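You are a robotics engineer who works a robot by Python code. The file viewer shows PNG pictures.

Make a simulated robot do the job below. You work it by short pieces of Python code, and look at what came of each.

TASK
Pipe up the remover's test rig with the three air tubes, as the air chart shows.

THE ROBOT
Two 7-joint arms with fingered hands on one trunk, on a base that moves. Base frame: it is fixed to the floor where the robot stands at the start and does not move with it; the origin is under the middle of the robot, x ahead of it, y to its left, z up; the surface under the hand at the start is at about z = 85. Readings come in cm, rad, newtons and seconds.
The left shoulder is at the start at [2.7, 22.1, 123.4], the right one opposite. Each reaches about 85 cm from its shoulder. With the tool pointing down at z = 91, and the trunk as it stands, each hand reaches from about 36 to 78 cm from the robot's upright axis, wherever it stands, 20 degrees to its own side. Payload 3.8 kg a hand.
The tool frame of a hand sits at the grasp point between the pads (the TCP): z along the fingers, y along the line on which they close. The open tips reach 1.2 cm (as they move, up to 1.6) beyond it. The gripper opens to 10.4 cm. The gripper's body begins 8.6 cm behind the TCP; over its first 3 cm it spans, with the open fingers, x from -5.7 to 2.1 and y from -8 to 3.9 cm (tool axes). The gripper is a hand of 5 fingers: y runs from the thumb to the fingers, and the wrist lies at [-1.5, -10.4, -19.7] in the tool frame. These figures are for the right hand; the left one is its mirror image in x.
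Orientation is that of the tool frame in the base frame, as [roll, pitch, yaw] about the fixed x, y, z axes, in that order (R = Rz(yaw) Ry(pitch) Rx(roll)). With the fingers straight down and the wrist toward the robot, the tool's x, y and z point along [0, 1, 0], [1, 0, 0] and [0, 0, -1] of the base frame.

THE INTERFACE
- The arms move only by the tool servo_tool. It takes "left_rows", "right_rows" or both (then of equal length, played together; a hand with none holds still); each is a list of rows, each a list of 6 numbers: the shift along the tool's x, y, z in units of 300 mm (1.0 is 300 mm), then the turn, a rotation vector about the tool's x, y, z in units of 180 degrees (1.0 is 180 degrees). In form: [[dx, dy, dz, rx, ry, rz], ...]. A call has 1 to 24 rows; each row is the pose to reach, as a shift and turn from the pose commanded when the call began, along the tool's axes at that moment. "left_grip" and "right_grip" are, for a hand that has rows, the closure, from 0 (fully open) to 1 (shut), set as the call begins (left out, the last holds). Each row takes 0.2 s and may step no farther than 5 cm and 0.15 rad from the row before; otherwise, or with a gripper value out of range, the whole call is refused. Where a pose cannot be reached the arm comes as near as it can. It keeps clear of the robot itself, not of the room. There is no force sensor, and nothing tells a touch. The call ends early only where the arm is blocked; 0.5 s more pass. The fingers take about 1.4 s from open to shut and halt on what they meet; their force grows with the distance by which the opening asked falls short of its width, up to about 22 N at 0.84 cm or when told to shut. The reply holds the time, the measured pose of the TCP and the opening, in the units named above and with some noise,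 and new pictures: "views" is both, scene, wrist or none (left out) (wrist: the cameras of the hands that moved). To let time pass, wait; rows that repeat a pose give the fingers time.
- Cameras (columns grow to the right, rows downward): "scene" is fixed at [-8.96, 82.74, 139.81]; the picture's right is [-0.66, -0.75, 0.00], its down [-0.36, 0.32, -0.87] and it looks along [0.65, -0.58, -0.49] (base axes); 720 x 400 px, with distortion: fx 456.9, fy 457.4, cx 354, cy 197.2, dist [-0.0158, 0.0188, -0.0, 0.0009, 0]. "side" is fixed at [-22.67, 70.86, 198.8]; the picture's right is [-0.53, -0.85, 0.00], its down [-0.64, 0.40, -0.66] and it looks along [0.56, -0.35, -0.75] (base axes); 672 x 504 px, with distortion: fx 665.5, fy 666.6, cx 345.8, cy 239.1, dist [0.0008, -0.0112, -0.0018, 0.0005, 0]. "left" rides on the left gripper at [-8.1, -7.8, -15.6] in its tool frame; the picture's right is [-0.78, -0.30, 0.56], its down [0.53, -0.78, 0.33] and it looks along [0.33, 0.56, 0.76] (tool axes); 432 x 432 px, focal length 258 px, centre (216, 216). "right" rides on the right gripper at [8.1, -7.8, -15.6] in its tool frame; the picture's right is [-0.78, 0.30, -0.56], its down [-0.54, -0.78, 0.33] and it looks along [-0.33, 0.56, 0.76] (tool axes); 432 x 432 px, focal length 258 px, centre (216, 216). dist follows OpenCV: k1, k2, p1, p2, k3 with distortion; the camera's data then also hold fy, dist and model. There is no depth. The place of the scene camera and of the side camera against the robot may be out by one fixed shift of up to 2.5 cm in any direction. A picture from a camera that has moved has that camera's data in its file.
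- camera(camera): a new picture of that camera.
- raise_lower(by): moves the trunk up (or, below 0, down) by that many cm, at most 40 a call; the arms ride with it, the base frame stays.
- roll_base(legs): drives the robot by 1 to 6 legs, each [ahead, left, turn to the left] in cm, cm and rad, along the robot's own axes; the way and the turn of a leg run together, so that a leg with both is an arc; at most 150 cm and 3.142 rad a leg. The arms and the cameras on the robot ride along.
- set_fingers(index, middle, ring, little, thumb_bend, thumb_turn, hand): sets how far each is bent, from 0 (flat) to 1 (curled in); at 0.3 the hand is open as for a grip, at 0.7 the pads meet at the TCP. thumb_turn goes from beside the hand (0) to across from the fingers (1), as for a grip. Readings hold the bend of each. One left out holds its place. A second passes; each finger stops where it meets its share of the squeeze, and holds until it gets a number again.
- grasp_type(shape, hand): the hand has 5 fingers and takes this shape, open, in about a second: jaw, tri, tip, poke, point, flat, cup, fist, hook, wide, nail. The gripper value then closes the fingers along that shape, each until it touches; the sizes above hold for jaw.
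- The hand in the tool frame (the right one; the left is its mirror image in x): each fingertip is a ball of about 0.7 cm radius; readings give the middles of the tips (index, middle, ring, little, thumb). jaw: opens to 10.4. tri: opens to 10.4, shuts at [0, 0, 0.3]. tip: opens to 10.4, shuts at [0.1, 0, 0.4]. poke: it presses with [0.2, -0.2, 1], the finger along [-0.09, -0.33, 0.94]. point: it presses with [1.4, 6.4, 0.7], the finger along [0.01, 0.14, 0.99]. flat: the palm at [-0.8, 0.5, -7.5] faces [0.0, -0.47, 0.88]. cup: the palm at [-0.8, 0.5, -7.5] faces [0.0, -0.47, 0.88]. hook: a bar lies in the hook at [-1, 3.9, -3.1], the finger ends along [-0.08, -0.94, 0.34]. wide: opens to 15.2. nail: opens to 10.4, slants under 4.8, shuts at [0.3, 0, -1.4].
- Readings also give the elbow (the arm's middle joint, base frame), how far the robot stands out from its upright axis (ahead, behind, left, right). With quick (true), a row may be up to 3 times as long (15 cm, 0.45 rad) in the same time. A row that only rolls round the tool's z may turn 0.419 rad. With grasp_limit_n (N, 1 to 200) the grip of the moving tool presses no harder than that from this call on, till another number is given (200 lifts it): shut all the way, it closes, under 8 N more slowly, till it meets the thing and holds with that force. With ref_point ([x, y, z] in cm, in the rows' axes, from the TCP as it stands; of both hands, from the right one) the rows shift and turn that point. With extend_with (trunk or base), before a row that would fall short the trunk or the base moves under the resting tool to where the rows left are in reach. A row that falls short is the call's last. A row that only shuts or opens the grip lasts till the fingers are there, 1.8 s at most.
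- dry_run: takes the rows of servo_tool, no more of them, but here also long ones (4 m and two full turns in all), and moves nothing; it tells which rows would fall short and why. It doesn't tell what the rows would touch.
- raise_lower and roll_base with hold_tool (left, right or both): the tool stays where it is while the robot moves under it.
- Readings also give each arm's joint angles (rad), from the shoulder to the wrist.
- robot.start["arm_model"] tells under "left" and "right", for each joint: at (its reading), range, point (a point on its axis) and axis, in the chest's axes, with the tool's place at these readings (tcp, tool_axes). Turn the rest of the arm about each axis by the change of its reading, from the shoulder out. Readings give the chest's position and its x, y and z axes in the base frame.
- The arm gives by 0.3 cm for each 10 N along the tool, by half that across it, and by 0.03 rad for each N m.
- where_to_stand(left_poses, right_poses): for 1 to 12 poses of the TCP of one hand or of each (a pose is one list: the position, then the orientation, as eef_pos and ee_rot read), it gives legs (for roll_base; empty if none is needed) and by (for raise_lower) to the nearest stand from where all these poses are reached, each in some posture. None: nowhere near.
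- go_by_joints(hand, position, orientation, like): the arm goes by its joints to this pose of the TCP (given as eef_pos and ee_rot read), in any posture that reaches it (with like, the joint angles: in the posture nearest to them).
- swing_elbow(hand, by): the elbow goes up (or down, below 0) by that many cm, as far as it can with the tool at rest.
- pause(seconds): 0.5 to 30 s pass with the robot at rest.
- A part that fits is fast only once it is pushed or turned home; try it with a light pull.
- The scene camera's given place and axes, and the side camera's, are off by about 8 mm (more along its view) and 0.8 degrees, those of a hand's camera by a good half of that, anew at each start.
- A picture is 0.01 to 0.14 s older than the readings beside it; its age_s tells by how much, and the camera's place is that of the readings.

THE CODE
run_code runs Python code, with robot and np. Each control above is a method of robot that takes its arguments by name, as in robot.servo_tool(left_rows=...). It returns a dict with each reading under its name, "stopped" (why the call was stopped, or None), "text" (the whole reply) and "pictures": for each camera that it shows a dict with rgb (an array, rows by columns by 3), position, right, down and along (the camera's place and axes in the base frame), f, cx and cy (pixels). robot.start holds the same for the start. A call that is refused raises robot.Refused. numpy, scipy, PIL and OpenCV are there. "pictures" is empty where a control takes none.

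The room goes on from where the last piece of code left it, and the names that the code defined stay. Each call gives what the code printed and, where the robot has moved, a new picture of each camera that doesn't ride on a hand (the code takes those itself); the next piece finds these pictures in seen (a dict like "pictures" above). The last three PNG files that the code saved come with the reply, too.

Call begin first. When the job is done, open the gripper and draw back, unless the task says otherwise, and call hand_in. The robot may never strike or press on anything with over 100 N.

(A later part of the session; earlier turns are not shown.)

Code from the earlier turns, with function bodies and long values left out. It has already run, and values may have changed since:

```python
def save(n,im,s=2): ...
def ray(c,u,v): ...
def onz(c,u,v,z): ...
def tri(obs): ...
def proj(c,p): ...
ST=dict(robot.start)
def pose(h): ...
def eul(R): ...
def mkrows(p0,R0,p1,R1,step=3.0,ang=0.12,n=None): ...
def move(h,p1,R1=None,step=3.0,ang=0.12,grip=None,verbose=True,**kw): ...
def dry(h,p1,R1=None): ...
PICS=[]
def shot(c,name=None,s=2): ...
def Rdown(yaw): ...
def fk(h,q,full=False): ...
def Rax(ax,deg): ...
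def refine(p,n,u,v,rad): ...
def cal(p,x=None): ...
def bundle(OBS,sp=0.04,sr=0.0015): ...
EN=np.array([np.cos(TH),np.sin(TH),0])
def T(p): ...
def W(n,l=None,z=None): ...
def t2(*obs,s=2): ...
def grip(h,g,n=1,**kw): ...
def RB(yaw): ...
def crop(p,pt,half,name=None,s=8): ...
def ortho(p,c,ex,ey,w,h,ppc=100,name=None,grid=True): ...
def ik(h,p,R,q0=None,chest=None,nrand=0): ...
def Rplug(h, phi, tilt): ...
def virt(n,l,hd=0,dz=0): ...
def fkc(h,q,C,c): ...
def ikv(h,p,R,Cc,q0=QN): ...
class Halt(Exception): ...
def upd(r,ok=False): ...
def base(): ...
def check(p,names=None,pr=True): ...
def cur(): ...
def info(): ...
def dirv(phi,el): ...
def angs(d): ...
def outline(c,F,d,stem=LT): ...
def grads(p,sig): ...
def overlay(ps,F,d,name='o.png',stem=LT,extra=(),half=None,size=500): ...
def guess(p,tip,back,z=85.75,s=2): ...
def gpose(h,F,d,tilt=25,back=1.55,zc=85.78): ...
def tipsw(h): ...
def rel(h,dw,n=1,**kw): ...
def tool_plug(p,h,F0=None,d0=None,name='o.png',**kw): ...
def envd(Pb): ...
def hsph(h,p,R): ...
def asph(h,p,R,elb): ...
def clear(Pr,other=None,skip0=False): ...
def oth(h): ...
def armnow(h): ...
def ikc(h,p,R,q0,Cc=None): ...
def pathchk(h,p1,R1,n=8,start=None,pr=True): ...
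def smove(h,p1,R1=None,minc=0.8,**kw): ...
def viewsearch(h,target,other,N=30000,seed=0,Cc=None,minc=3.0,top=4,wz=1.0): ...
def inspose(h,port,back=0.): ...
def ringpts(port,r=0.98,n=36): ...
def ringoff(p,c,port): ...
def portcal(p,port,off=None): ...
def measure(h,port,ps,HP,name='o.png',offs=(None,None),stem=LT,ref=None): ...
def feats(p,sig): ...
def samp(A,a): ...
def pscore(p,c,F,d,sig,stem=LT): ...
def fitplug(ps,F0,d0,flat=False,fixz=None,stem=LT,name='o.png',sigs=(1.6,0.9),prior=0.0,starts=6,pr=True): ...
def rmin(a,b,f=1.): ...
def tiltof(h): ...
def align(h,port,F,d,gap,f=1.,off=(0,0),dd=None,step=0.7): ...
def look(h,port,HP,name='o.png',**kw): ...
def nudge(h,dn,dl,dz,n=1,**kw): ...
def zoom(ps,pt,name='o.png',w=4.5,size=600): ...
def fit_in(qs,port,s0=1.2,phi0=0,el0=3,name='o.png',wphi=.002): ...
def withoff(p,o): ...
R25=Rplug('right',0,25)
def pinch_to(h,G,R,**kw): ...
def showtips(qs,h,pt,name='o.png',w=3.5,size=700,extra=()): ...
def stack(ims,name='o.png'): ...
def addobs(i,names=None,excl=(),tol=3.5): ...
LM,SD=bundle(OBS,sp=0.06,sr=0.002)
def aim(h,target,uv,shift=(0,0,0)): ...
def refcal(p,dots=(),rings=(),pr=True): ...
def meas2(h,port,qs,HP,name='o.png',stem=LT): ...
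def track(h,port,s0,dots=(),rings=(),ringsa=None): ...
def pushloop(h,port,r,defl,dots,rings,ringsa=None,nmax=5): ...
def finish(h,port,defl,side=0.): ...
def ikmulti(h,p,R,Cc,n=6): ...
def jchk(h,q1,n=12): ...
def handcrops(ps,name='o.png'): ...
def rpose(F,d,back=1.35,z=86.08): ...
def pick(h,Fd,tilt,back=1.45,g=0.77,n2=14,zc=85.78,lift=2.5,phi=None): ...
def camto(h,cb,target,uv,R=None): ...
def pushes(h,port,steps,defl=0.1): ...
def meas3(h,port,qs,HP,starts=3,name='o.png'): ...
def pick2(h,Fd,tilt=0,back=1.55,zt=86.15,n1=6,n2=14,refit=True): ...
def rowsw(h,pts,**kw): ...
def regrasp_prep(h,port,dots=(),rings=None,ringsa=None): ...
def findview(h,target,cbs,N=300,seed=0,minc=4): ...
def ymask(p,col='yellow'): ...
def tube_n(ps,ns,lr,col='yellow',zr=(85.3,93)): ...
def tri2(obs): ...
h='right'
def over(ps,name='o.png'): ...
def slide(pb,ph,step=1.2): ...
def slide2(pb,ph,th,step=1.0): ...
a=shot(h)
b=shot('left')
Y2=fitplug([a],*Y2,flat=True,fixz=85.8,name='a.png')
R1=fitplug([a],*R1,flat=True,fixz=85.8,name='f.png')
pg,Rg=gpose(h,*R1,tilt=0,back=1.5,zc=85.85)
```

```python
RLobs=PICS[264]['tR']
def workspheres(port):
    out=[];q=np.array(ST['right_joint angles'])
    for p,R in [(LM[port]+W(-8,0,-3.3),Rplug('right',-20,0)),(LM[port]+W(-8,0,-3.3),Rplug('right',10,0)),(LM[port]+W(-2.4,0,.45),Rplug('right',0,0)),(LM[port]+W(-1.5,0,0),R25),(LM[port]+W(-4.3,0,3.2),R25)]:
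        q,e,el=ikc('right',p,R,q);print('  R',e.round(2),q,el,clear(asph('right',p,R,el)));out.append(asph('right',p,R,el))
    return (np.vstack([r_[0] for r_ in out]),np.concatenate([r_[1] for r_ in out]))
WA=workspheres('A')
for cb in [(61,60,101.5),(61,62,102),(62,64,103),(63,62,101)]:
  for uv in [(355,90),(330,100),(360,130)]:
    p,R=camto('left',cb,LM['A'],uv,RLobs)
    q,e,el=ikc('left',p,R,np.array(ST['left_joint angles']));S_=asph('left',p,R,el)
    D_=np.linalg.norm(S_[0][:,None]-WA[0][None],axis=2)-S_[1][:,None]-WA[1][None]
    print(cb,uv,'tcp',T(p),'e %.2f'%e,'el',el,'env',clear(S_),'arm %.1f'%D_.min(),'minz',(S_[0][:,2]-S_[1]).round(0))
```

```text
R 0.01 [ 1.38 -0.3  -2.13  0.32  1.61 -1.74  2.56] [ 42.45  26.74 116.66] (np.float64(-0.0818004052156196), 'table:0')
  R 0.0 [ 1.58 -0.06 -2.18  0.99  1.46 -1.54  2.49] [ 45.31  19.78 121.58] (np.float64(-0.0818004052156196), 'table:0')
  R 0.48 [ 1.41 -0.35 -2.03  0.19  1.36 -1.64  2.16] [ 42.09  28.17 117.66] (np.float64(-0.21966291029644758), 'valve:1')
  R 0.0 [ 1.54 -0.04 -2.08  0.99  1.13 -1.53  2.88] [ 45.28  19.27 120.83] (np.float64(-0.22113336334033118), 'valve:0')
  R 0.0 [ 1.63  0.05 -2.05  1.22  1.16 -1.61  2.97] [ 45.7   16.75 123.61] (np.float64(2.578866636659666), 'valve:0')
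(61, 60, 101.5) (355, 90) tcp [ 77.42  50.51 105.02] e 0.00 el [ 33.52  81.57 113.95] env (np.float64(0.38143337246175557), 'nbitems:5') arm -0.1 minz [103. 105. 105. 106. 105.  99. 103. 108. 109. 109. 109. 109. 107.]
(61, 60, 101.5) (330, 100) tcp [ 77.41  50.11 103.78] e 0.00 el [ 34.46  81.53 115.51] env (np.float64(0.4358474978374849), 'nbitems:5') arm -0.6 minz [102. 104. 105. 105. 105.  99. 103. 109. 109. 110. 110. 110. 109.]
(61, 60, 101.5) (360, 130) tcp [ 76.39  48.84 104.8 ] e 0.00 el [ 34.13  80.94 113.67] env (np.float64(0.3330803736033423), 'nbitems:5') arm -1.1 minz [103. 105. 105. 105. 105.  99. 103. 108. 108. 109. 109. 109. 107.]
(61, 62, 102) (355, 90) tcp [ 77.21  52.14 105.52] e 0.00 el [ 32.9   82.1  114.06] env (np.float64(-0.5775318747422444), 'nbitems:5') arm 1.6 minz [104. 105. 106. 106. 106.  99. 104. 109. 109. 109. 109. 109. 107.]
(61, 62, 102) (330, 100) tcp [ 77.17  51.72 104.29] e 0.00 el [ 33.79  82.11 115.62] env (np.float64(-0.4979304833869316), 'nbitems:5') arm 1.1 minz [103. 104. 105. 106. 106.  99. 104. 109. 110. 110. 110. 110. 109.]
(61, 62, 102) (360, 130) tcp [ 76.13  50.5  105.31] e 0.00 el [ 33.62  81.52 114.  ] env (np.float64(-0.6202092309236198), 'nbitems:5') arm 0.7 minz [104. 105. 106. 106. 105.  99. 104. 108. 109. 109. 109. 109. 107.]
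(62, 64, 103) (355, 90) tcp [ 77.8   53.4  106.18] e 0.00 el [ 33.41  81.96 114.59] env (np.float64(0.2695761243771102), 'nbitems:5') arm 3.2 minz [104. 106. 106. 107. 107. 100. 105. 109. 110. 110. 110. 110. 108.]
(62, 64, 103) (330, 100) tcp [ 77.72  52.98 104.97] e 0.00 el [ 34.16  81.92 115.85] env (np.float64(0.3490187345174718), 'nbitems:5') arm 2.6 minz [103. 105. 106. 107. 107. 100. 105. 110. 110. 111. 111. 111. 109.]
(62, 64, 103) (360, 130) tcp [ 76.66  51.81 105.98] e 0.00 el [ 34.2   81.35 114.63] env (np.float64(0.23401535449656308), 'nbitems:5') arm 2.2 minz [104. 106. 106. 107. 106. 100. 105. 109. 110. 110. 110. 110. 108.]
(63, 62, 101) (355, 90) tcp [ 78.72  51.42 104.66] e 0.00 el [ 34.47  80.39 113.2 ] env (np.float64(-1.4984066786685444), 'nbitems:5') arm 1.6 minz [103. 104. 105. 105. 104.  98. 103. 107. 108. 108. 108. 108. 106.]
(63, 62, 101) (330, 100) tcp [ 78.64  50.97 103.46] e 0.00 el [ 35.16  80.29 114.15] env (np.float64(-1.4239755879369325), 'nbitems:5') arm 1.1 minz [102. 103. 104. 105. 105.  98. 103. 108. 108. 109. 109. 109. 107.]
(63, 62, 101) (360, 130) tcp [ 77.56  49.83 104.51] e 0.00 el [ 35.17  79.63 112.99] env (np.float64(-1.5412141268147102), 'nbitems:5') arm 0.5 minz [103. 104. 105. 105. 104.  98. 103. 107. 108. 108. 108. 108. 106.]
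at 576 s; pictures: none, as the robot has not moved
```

```python
def workspheres(port,Cc=None):
    out=[];q=np.array(ST['right_joint angles'])
    for p,R in [(LM[port]+W(-8,0,-3.3),Rplug('right',-20,0)),(LM[port]+W(-8,0,-3.3),Rplug('right',10,0)),(LM[port]+W(-2.4,0,.45),Rplug('right',0,0)),(LM[port]+W(-1.5,0,0),R25),(LM[port]+W(-4.3,0,3.2),R25)]:
        q,e,el=ikc('right',p,R,q,Cc);print('  R',e.round(2),q,el);out.append(asph('right',p,R,el))
    return (np.vstack([r_[0] for r_ in out]),np.concatenate([r_[1] for r_ in out]))
for st in [(15.3,41,0),(15,41,8),(15.3,43,4)]:
    print(st);Cv=virt(*st);WA=workspheres('A',Cv);WB=workspheres('B',Cv)
    p,R=camto('left',(62,64,103.5),LM['A'],(355,90),RLobs);q,e,el=ikc('left',p,R,np.array(ST['left_joint angles']),Cv);print('  L',e.round(2),q,el)
```

```text
(15.3, 41, 0)
  R 0.0 [ 1.56 -0.04 -2.15  0.84  1.68 -1.71  2.78] [ 47.02  22.47 119.75]
  R 0.0 [ 1.68  0.07 -2.22  1.22  1.48 -1.52  2.57] [ 47.46  19.19 123.09]
  R 0.0 [ 1.62 -0.08 -2.17  0.76  1.56 -1.63  2.4 ] [ 47.03  23.54 121.38]
  R 0.0 [ 1.71  0.05 -2.24  1.22  1.27 -1.46  2.98] [ 47.45  19.67 123.88]
  R 0.0 [ 1.65  0.21 -2.    1.42  1.09 -1.68  3.  ] [ 47.26  15.46 122.81]
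  R 0.0 [ 1.62  0.12 -2.18  1.01  1.67 -1.66  2.78] [ 47.37  17.83 121.29]
  R 0.0 [ 1.73  0.21 -2.26  1.35  1.44 -1.47  2.56] [ 47.19  15.02 124.37]
  R 0.0 [ 1.68  0.09 -2.2   0.95  1.55 -1.58  2.42] [ 47.46  18.72 123.09]
  R 0.0 [ 1.74  0.21 -2.25  1.35  1.21 -1.43  2.99] [ 47.19  15.16 124.77]
  R 0.0 [ 1.72  0.35 -2.08  1.54  1.09 -1.61  3.  ] [ 46.47  11.38 124.5 ]
  L 0.01 [ 0.79  0.81 -0.7   1.6  -1.16  0.59  1.11] [ 34.14  82.9  108.76]
(15, 41, 8)
  R 0.0 [ 1.63  0.18 -2.18  1.07  1.72 -1.67  2.9 ] [ 50.14  20.62 121.58]
  R 0.0 [ 1.73  0.25 -2.26  1.38  1.49 -1.51  2.66] [ 50.18  18.43 124.42]
  R 0.0 [ 1.7   0.16 -2.2   1.01  1.59 -1.62  2.53] [ 50.16  21.34 123.56]
  R 0.0 [ 1.56  0.35 -1.97  1.38  1.01 -1.66  3.  ] [ 49.84  15.93 120.33]
  R 0.0 [ 1.51  0.45 -1.8   1.56  0.92 -1.83  3.  ] [ 49.25  13.17 119.38]
  R 0.0 [ 1.68  0.33 -2.22  1.21  1.69 -1.62  2.88] [ 50.04  16.35 122.92]
  R 0.0 [ 1.78  0.39 -2.31  1.5   1.44 -1.46  2.65] [ 49.67  14.29 125.57]
  R 0.0 [ 1.75  0.3  -2.24  1.16  1.56 -1.57  2.53] [ 50.07  17.01 124.93]
  R 0.0 [ 1.63  0.5  -2.05  1.5   1.01 -1.59  3.  ] [ 49.14  11.78 121.86]
  R 0.0 [ 1.59  0.6  -1.9   1.67  0.94 -1.75  3.  ] [ 48.2    8.98 121.41]
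  L 0.01 [ 1.04  0.66 -0.99  1.43 -0.97  0.58  0.97] [ 33.57  82.11 111.04]
(15.3, 43, 4)
  R 0.0 [ 1.62  0.14 -2.17  1.04  1.7  -1.67  2.85] [ 48.93  21.6  121.35]
  R 0.0 [ 1.73  0.22 -2.26  1.36  1.47 -1.5   2.62] [ 48.92  19.13 124.32]
  R 0.0 [ 1.69  0.11 -2.19  0.97  1.57 -1.61  2.48] [ 48.97  22.41 123.26]
  R 0.0 [ 1.65  0.28 -2.1   1.36  1.1  -1.56  3.  ] [ 48.78  17.68 122.31]
  R 0.0 [ 1.59  0.4  -1.91  1.54  0.99 -1.75  3.  ] [ 48.14  14.38 121.34]
  R 0.0 [ 1.67  0.28 -2.22  1.17  1.67 -1.62  2.83] [ 48.76  17.41 122.64]
  R 0.0 [ 1.77  0.35 -2.31  1.47  1.42 -1.45  2.6 ] [ 48.3   15.09 125.4 ]
  R 0.0 [ 1.74  0.25 -2.23  1.11  1.55 -1.56  2.48] [ 48.82  18.15 124.57]
  R 0.0 [ 1.71  0.4  -2.18  1.47  1.1  -1.49  3.  ] [ 48.08  13.85 123.93]
  R 0.0 [ 1.69  0.53 -2.03  1.65  1.01 -1.66  3.  ] [ 47.03  10.56 123.58]
  L 0.01 [ 1.    0.75 -0.98  1.54 -1.02  0.5   1.05] [ 34.78  84.75 111.12]
at 576 s; pictures: none, as the robot has not moved
```

```python
upd(robot.roll_base(legs=[[1.5,2.2,0.009]]));print(base());info()
grip(h,0.77,grasp_limit_n=200)
pg,Rg=gpose(h,*R1,tilt=0,back=1.5,zc=85.85)
smove(h,pg+W(-1,0,8),Rg,step=2.5)
R1=pick2(h,R1,back=1.5,zt=86.2,n1=6,n2=8)
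p,R=pose(h)
move(h,W(67.3,32.0,86.6),Rplug(h,8,0),step=1,ang=.1)
a0=shot(h)
grip(h,0.72,grasp_limit_n=200)
nudge(h,0,0,2.5,n=2)
a=shot(h);handcrops([a0,a],'b.png')
d0=dirv(8,0);R1=fitplug([a],W(67.3,32,85.8)+1.5*d0,d0,flat=True,fixz=85.8,name='f.png')
```

```text
[15.53 39.82  0.44]
   left tcp [ 77.89  52.82 113.22] elbow [ 45.56  72.26 121.54] w 3.17
   right tcp [56.59 39.62 96.74] elbow [ 46.69  20.02 131.99] w 3.18
right w 2.43 bend [0.61, 0.61, 0.95, 0.96, 0.61, 1.0]
path right clear 5.6 valve:1 @8 ik 0.00 q [ 2.06  0.51 -2.41  1.89  1.01 -0.99  1.96] elbow [ 42.95   5.67 133.91]
right at [56.84 43.79 94.33] err [-0.12 -0.    0.16] rot err 0.004 w 2.48 q [ 1.9   0.64 -2.21  1.9   0.92 -1.13  1.84]
   tcp [66.92 25.89 94.33] elbow [ 42.42   2.49 129.54]
path right clear 2.8 table:0 @7 ik 0.00 q [ 1.77  0.57 -2.24  1.76  0.83 -1.06  1.91] elbow [ 43.9    4.41 126.6 ]
right at [58.   44.13 88.19] err [ 0.08  0.05 -0.21] rot err 0.006 w 2.48 q [ 1.71  0.6  -2.17  1.76  0.81 -1.1   1.87]
   tcp [68.13 25.89 88.19] elbow [ 43.81   3.72 125.38]
pic 296 right
plug F [68.61 27.43 85.8 ] phi,el [72.05  0.  ] score 0.694
right at [58.05 44.4  86.31] err [0.06 0.16 0.11] rot err 0.010 w 2.48 q [ 1.67  0.58 -2.18  1.73  0.74 -1.06  1.87]
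moved [-0.07  0.03 -0.16] tcp [68.18 26.16 86.15] w 2.56
pic 297 right
right w 0.69 bend [0.67, 0.67, 0.96, 0.97, 0.68, 1.0]
right w 0.7 bend [0.67, 0.67, 1.0, 1.0, 0.68, 1.0]
right w 0.68 bend [0.68, 0.68, 1.0, 1.0, 0.68, 1.0]
pic 298 right
[[0.86, 1.12, 0.33], [-0.91, 0.93, 0.39], [0.0, -1.42, 0.41]] sep 2.45 [68.1  26.16 86.33]
right at [55.62 49.78 86.32] err [ 0.15  0.02 -0.28] rot err 0.004 w 0.64 q [ 1.46  0.12 -1.92  1.13  1.2  -1.7   2.53]
pic 299 right
right w 3.03 bend [0.59, 0.58, 0.95, 0.96, 0.58, 1.0]
moved [-0.04  0.05  2.66] tcp [67.41 32.06 88.99] w 2.99
pic 300 right
plug F [69.03 32.13 85.8 ] phi,el [3.58 0.  ] score 0.720
at 594 s; pictures: scene, side, a.png, b.png, f.png
```

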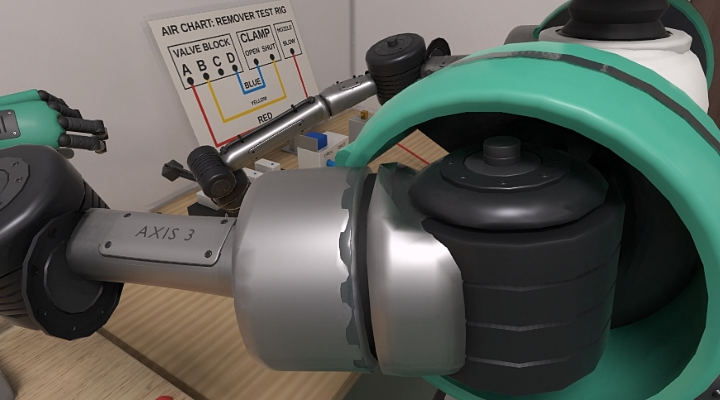

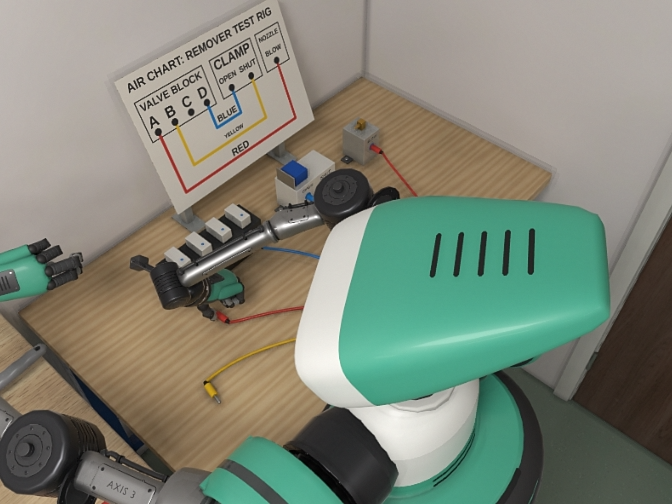

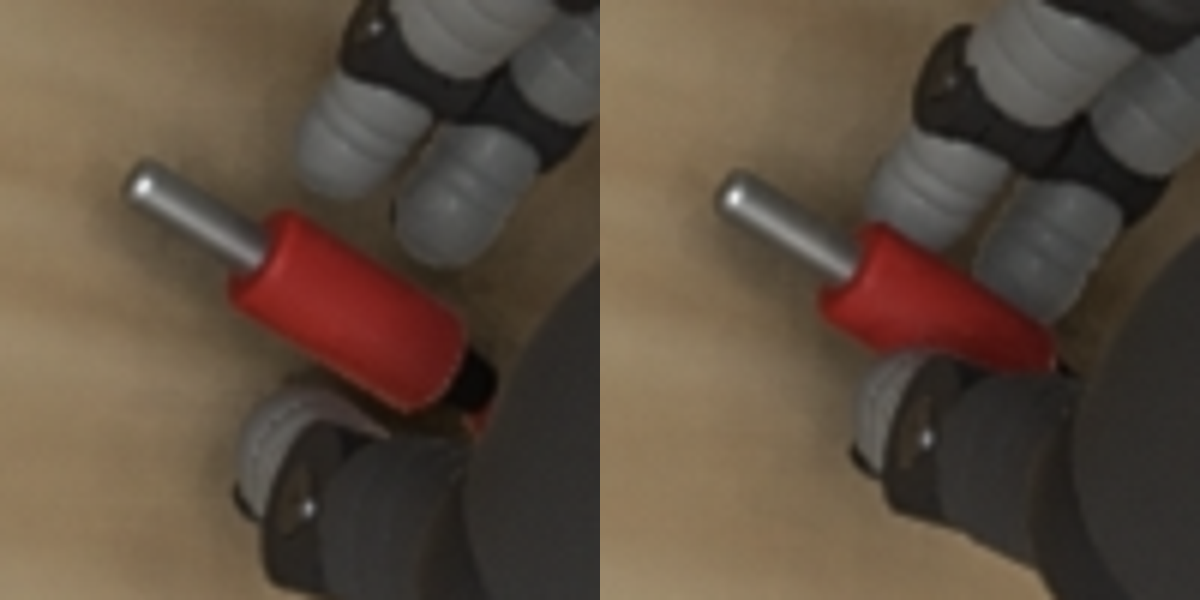

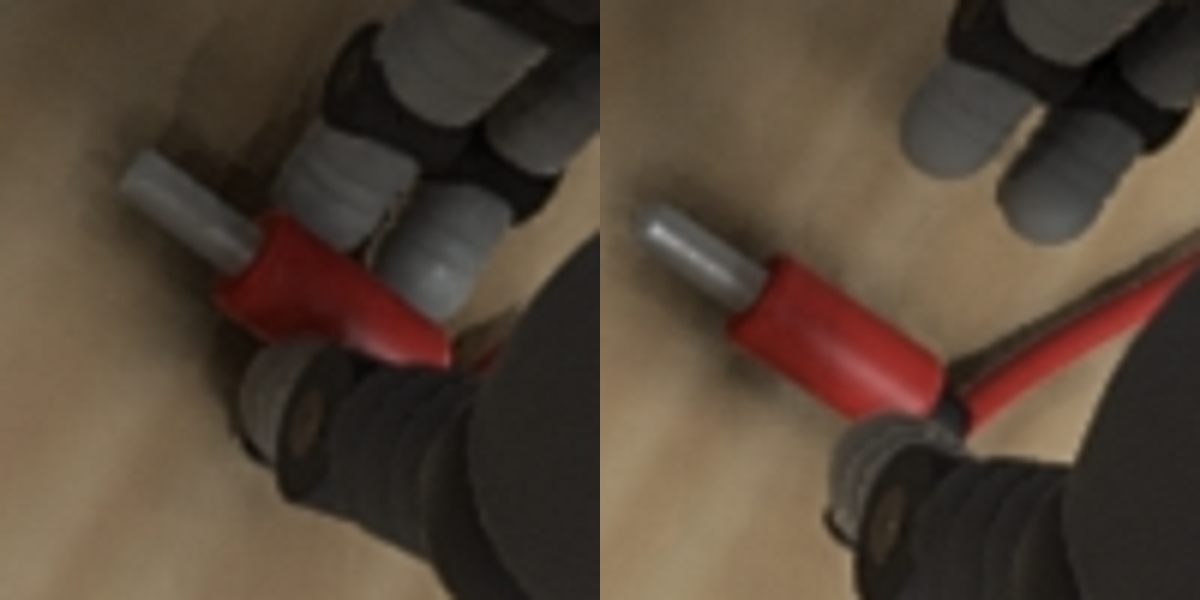

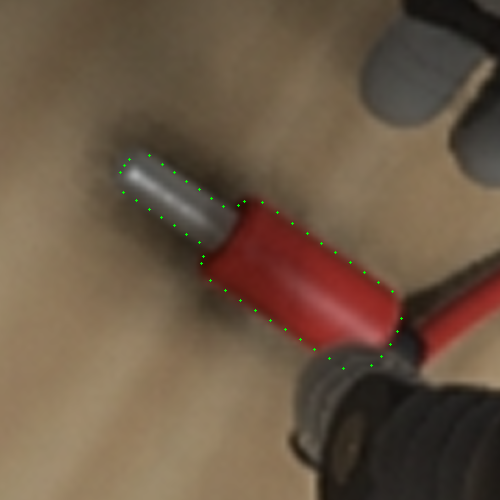

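```python
WA=workspheres('A')
p,R=camto('left',(62,64,103.5),LM['A'],(350,95),RLobs)
smove('left',p,R,step=2.5,minc=0.3)
b=shot('left','b.png');qb=refcal(b,['vA','vB','vC'],['A','B'])
S_=armnow('left');print((np.linalg.norm(S_[0][:,None]-WA[0][None],axis=2)-S_[1][:,None]-WA[1][None]).min())
```

```text
R 0.0 [ 1.38 -0.02 -1.81  0.77  1.32 -1.83  2.75] [ 46.27  21.56 116.86]
  R 0.0 [ 1.46  0.14 -1.92  1.17  1.17 -1.69  2.52] [ 46.92  16.9  118.85]
  R 0.0 [ 1.46 -0.06 -1.87  0.69  1.23 -1.73  2.36] [ 46.61  22.84 119.13]
  R 0.0 [ 1.48  0.13 -1.93  1.17  0.96 -1.63  2.9 ] [ 47.06  17.21 119.49]
  R 0.0 [ 1.55  0.21 -1.91  1.38  0.99 -1.72  2.97] [ 47.17  14.9  121.45]
path left clear 0.8 nbitems:5 @8 ik 0.00 q [ 1.06  0.95 -1.13  1.57 -0.66  0.45  0.8 ] elbow [ 34.86  84.47 115.28]
left at [ 59.3   73.09 106.2 ] err [-0.18  0.09 -0.01] rot err 0.002 w 3.17 q [ 1.05  0.94 -1.12  1.57 -0.68  0.46  0.81]
   tcp [ 77.58  53.29 106.2 ] elbow [ 34.78  84.29 115.14]
pic 301 left
  refcal left ['vA', 'vB', 'vC', 'A', 'B'] shift [-0.03 -0.11 -0.06] rot [0.02 0.14 0.02] res [ 0.02 -0.11  0.06 -0.08  0.45  0.24 -0.15 -0.02 -0.1  -0.02]
3.0370083114442554
at 595 s; pictures: scene, side, b.png
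```

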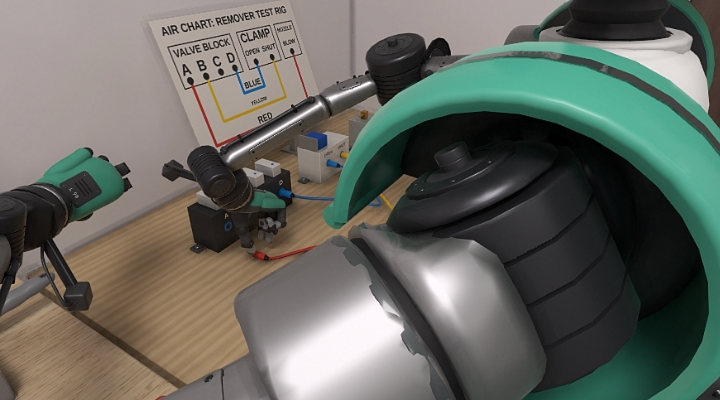

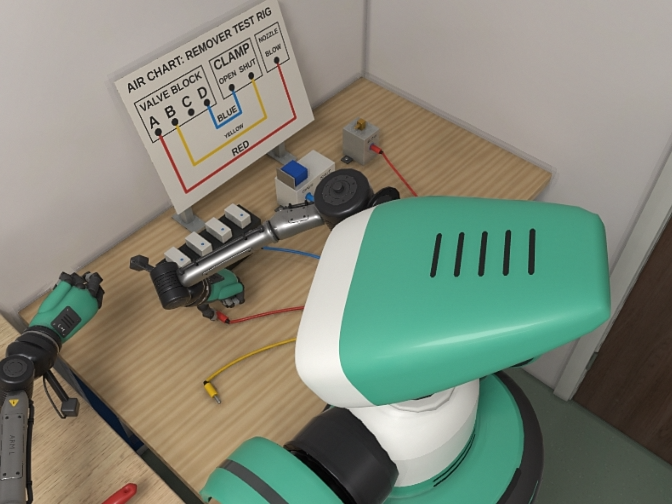

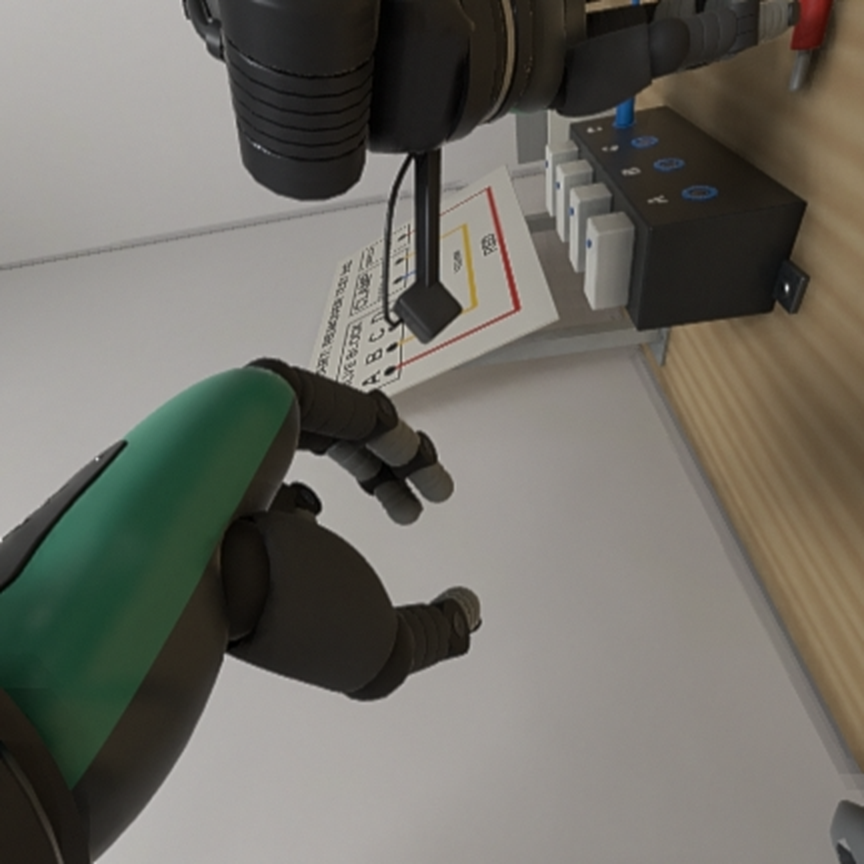

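```python
port='A';COL='red'
grip(h,0.77,grasp_limit_n=200)
R1=pick2(h,R1,back=1.55,zt=86.15)
nudge(h,0,0,1.5,n=2)
move(h,LM[port]+W(-4.15,-0.1,.42),Rplug(h,0,-.5),step=1.2,ang=.1)
a=shot(h);b=shot('left')
t=np.array(ST[h+'_fingertips']);print('sep %.2f'%((t[0,1]+t[1,1])/2-t[4,1]))
qa=refcal(a,['vA','vB','vC'],[]);qb=refcal(b,[],[port,'B'])
F,d,HP=meas3(h,port,[qa,qb],(np.array([1.5,-.1,.4]),np.array([1.,0.0,0.0])),starts=3)
```

```text
right w 2.34 bend [0.61, 0.61, 0.95, 0.96, 0.61, 1.0]
path right clear 2.1 table:0 @7 ik 0.00 q [ 1.48  0.12 -1.88  1.13  1.23 -1.76  2.57] elbow [ 47.05  17.45 119.48]
right at [55.7  49.75 88.19] err [ 0.06 -0.09 -0.16] rot err 0.007 w 2.41 q [ 1.48  0.13 -1.88  1.14  1.22 -1.76  2.58]
   tcp [67.51 31.93 88.19] elbow [ 46.99  17.32 119.27]
pic 302 right
plug F [68.75 32.14 85.8 ] phi,el [3.77 0.  ] score 0.695
right at [55.22 49.8  86.22] err [-0.15  0.03  0.07] rot err 0.004 w 2.41 q [ 1.44  0.11 -1.89  1.1   1.2  -1.74  2.58]
moved [ 0.04 -0.02 -0.04] tcp [67.1  32.09 86.18] w 2.41
pic 303 right
right w 1.02 bend [0.66, 0.66, 0.95, 0.96, 0.65, 1.0]
right w 0.97 bend [0.67, 0.67, 0.99, 1.0, 0.65, 1.0]
right w 1.01 bend [0.68, 0.67, 1.0, 1.0, 0.65, 1.0]
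pic 304 right
[[0.84, 0.99, 0.43], [-0.9, 1.13, 0.38], [0.01, -1.39, 0.21]] sep 2.45 [67.24 32.03 86.27]
moved [-0.16  0.    1.33] tcp [67.09 32.03 87.6 ] w 0.91
right at [59.36 50.78 90.03] err [0.1  0.13 0.09] rot err 0.003 w 0.92 q [ 1.47  0.   -1.85  0.83  1.23 -1.76  2.43]
pic 305 right
pic 306 left
sep 2.22
  refcal right ['vA', 'vB', 'vC'] shift [-0.25 -0.06 -0.06] rot [-0.05 -0.01 -0.06] res [ 0.18 -0.03 -0.19  0.05  0.    0.  ]
  refcal left ['A', 'B'] shift [-0.02 -0.02 -0.03] rot [0.01 0.08 0.03] res [-0.23 -0.24  0.37  0.23]
plug F [72.75 31.94 89.54] phi,el [1.44 0.25] score 0.482
tip-port [-0.78  0.1   0.03] in tool [ 1.44 -0.06  0.48] [ 1.   -0.02 -0.01]
at 603 s; pictures: scene, side, f.png, a.png, o.png
```

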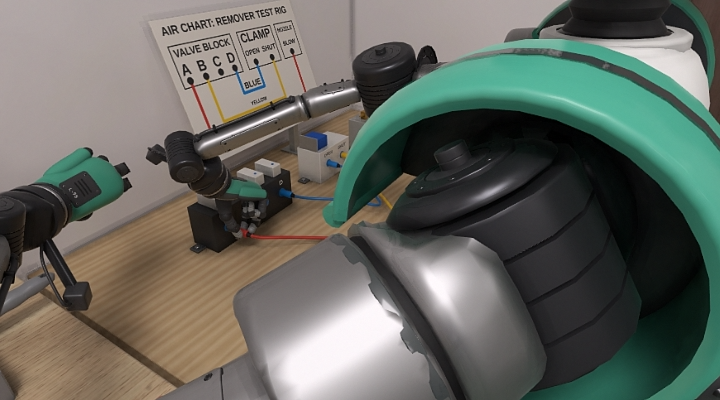

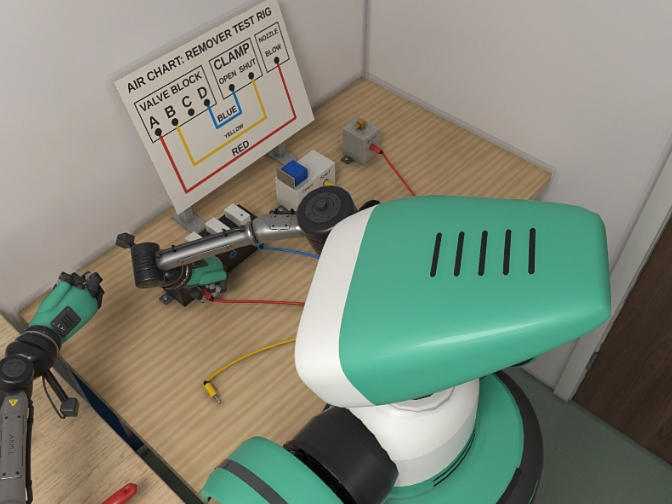

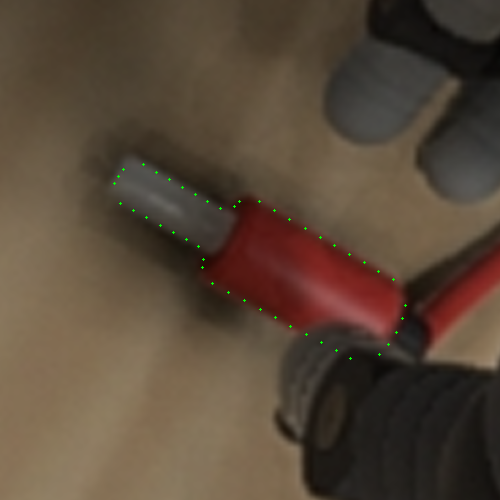

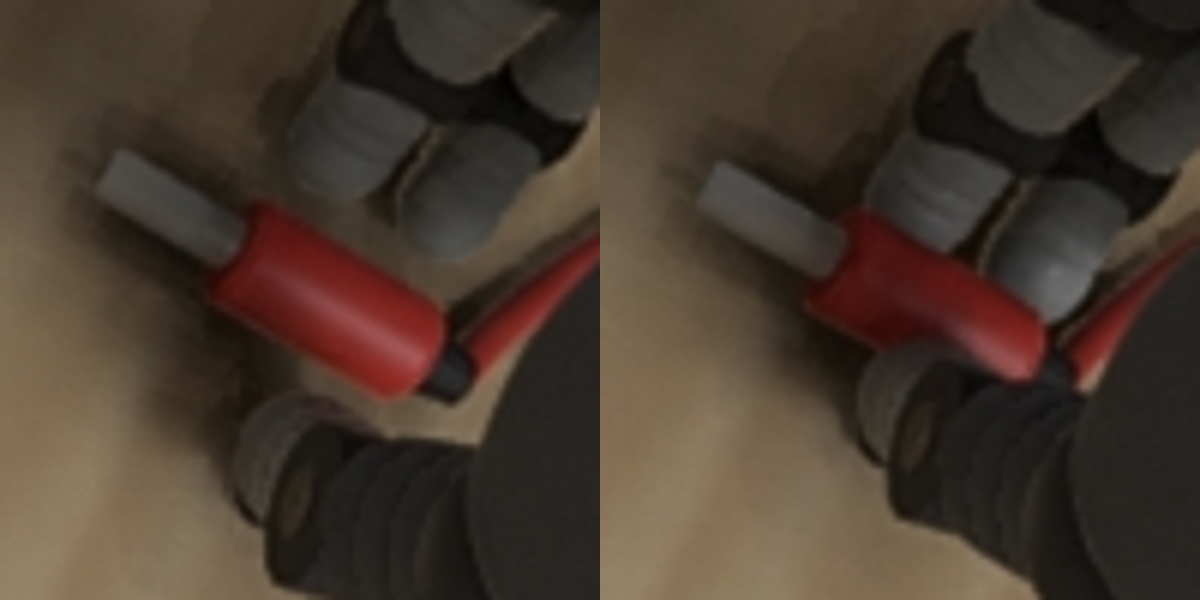

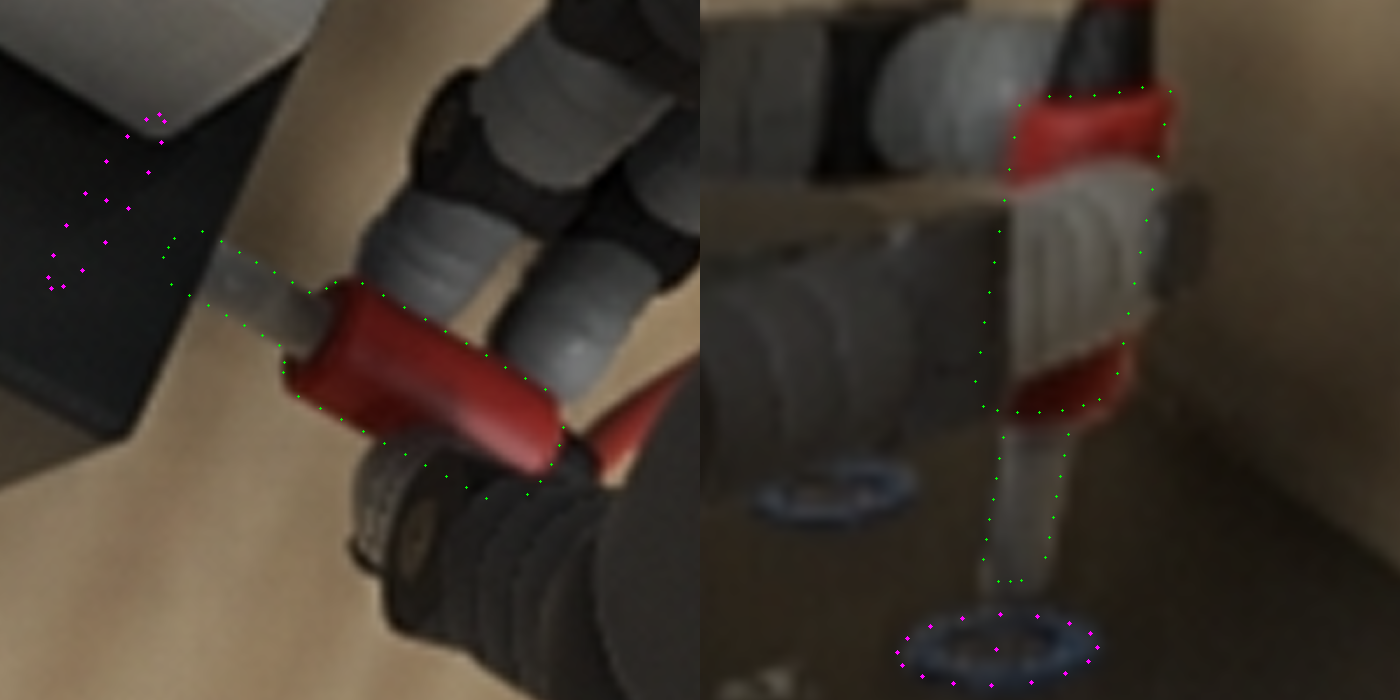

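```python
rowsw(h,[(.3,-.07,0),(.55,-.07,0),(.8,-.06,0),(1.05,-.03,0),(1.3,0,0),(1.55,.04,0)])
a=shot(h);b=shot('left')
zoom([a,b],LM[port]-1.5*EN,w=3.2,size=700)
```

```text
moved [ 1.4  -0.16  0.08] w 0.91
pic 307 right
pic 308 left
at 604 s; pictures: scene, side, o.png
```

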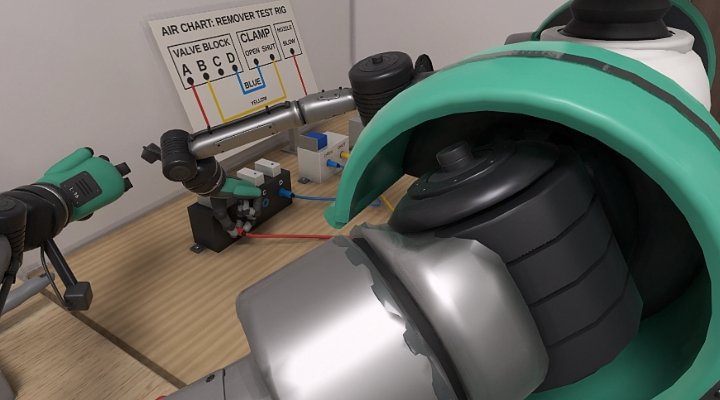

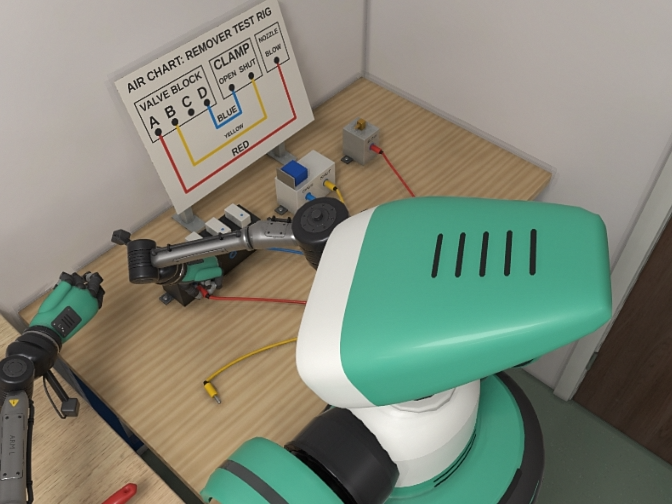

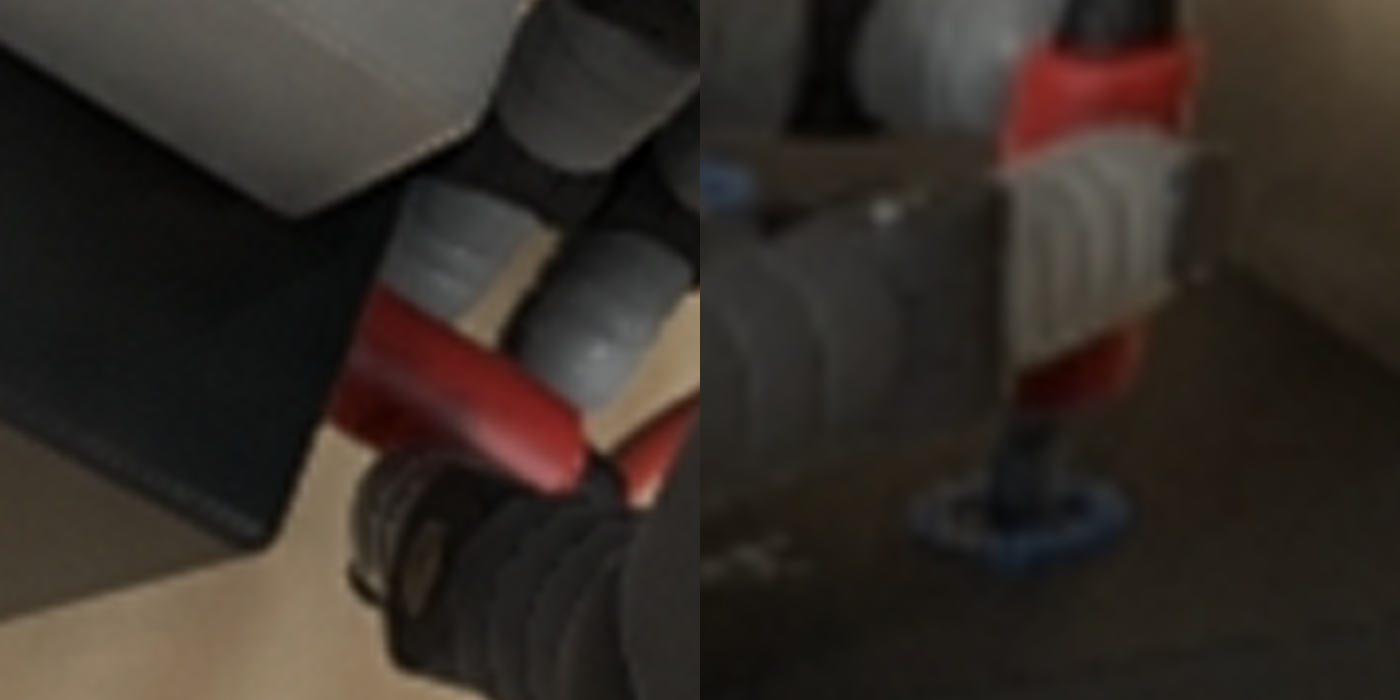

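```python
rowsw(h,[(.15,.05,-.02),(.3,.1,-.04)])
b0=shot('left');zoom([b0],LM[port]-1.5*EN,'a.png',w=3.2)
r=regrasp_prep(h,port,['vA','vB','vC'],[port,'B'],[port])
```

```text
moved [ 0.25  0.11 -0.18] w 0.91
pic 309 left
right w 2.32 bend [0.61, 0.61, 0.96, 0.98, 0.6, 1.0]
moved [-0.56  0.11  2.72] tcp [72.39 31.96 92.59] w 2.32
right at [58.99 50.55 92.9 ] err [-0.09 -0.15  0.18] rot err 0.009 w 2.32 q [ 1.45  0.24 -1.76  1.39  0.86 -1.8   2.91]
right w 2.03 bend [0.69, 0.94, 0.96, 0.97, 0.63, 1.0]
pic 310 right
pic 311 left
gap 0.88 phi 0.1 el 4.7 dz 0.03 dl 0.02 score 1.17
at 612 s; pictures: scene, side, a.png, o.png
```

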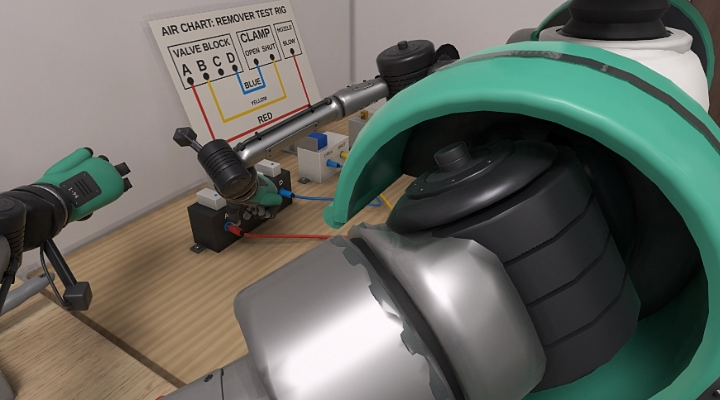

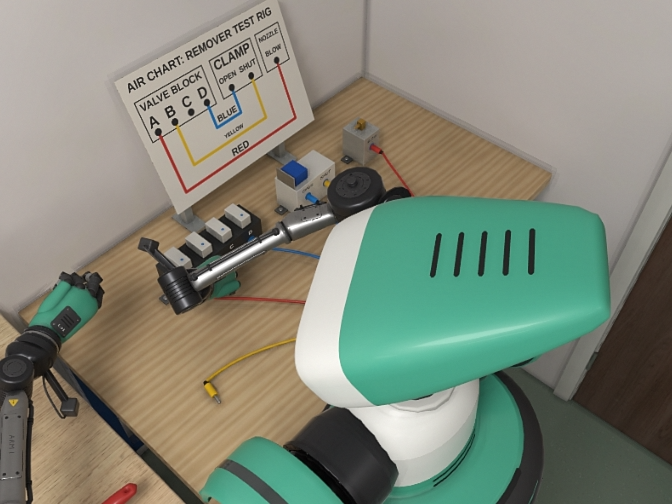

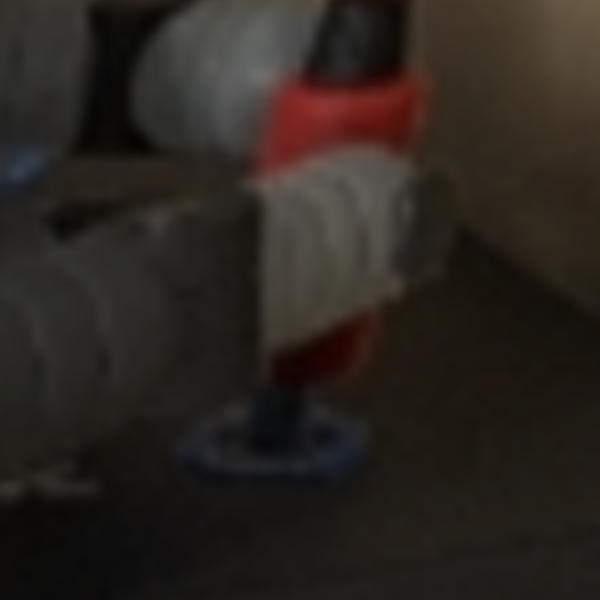

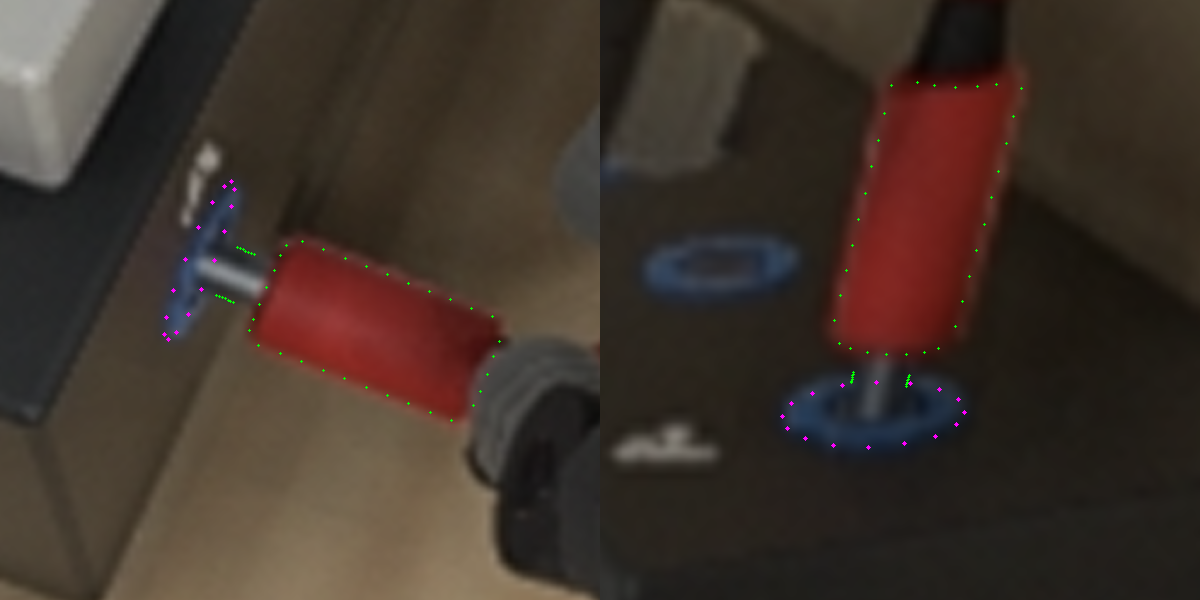

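```python
G=LM[port]+W(-2.55,0.08,-0.35)
pinch_to(h,G+[0,0,1.5],R25,step=1.0);pinch_to(h,G,R25,step=.5)
grip(h,1.0,grasp_limit_n=200)
defl=pushes(h,port,[(.3,.05,.18),(.4,.07,0),(.35,.07,0)],0.)
r=fit_in([refcal(PICS[-2],['vA','vB','vC'],[],pr=False),refcal(PICS[-1],[],[port],pr=False)],port,.55,0,1,name='a.png',wphi=0)
```

```text
right at [60.63 51.13 90.97] err [0.03 0.02 0.02] rot err 0.006 w 2.07 q [ 1.41  0.19 -1.77  1.26  0.83 -1.74  2.88]
right at [60.51 51.19 89.37] err [-0.09  0.08 -0.08] rot err 0.007 w 2.07 q [ 1.39  0.19 -1.78  1.25  0.81 -1.71  2.88]
right w 0.54 bend [0.67, 0.96, 0.98, 0.99, 0.66, 1.0]
moved [ 0.03 -0.1   0.25] tcp [72.58 31.8  89.6 ] w 0.47
   defl 0.27
pic 312 right
pic 313 left
moved [ 0.48  0.14 -0.09] tcp [73.06 31.94 89.51] w 0.45
   defl 0.19
pic 314 right
pic 315 left
moved [ 0.01 -0.01  0.02] tcp [73.07 31.92 89.53] w 0.44
   defl 0.53
pic 316 right
pic 317 left
gap 0.58 phi 3.4 el 7.0 dz 0.02 dl 0.03 score 0.82
at 618 s; pictures: scene, side, o.png, a.png
```

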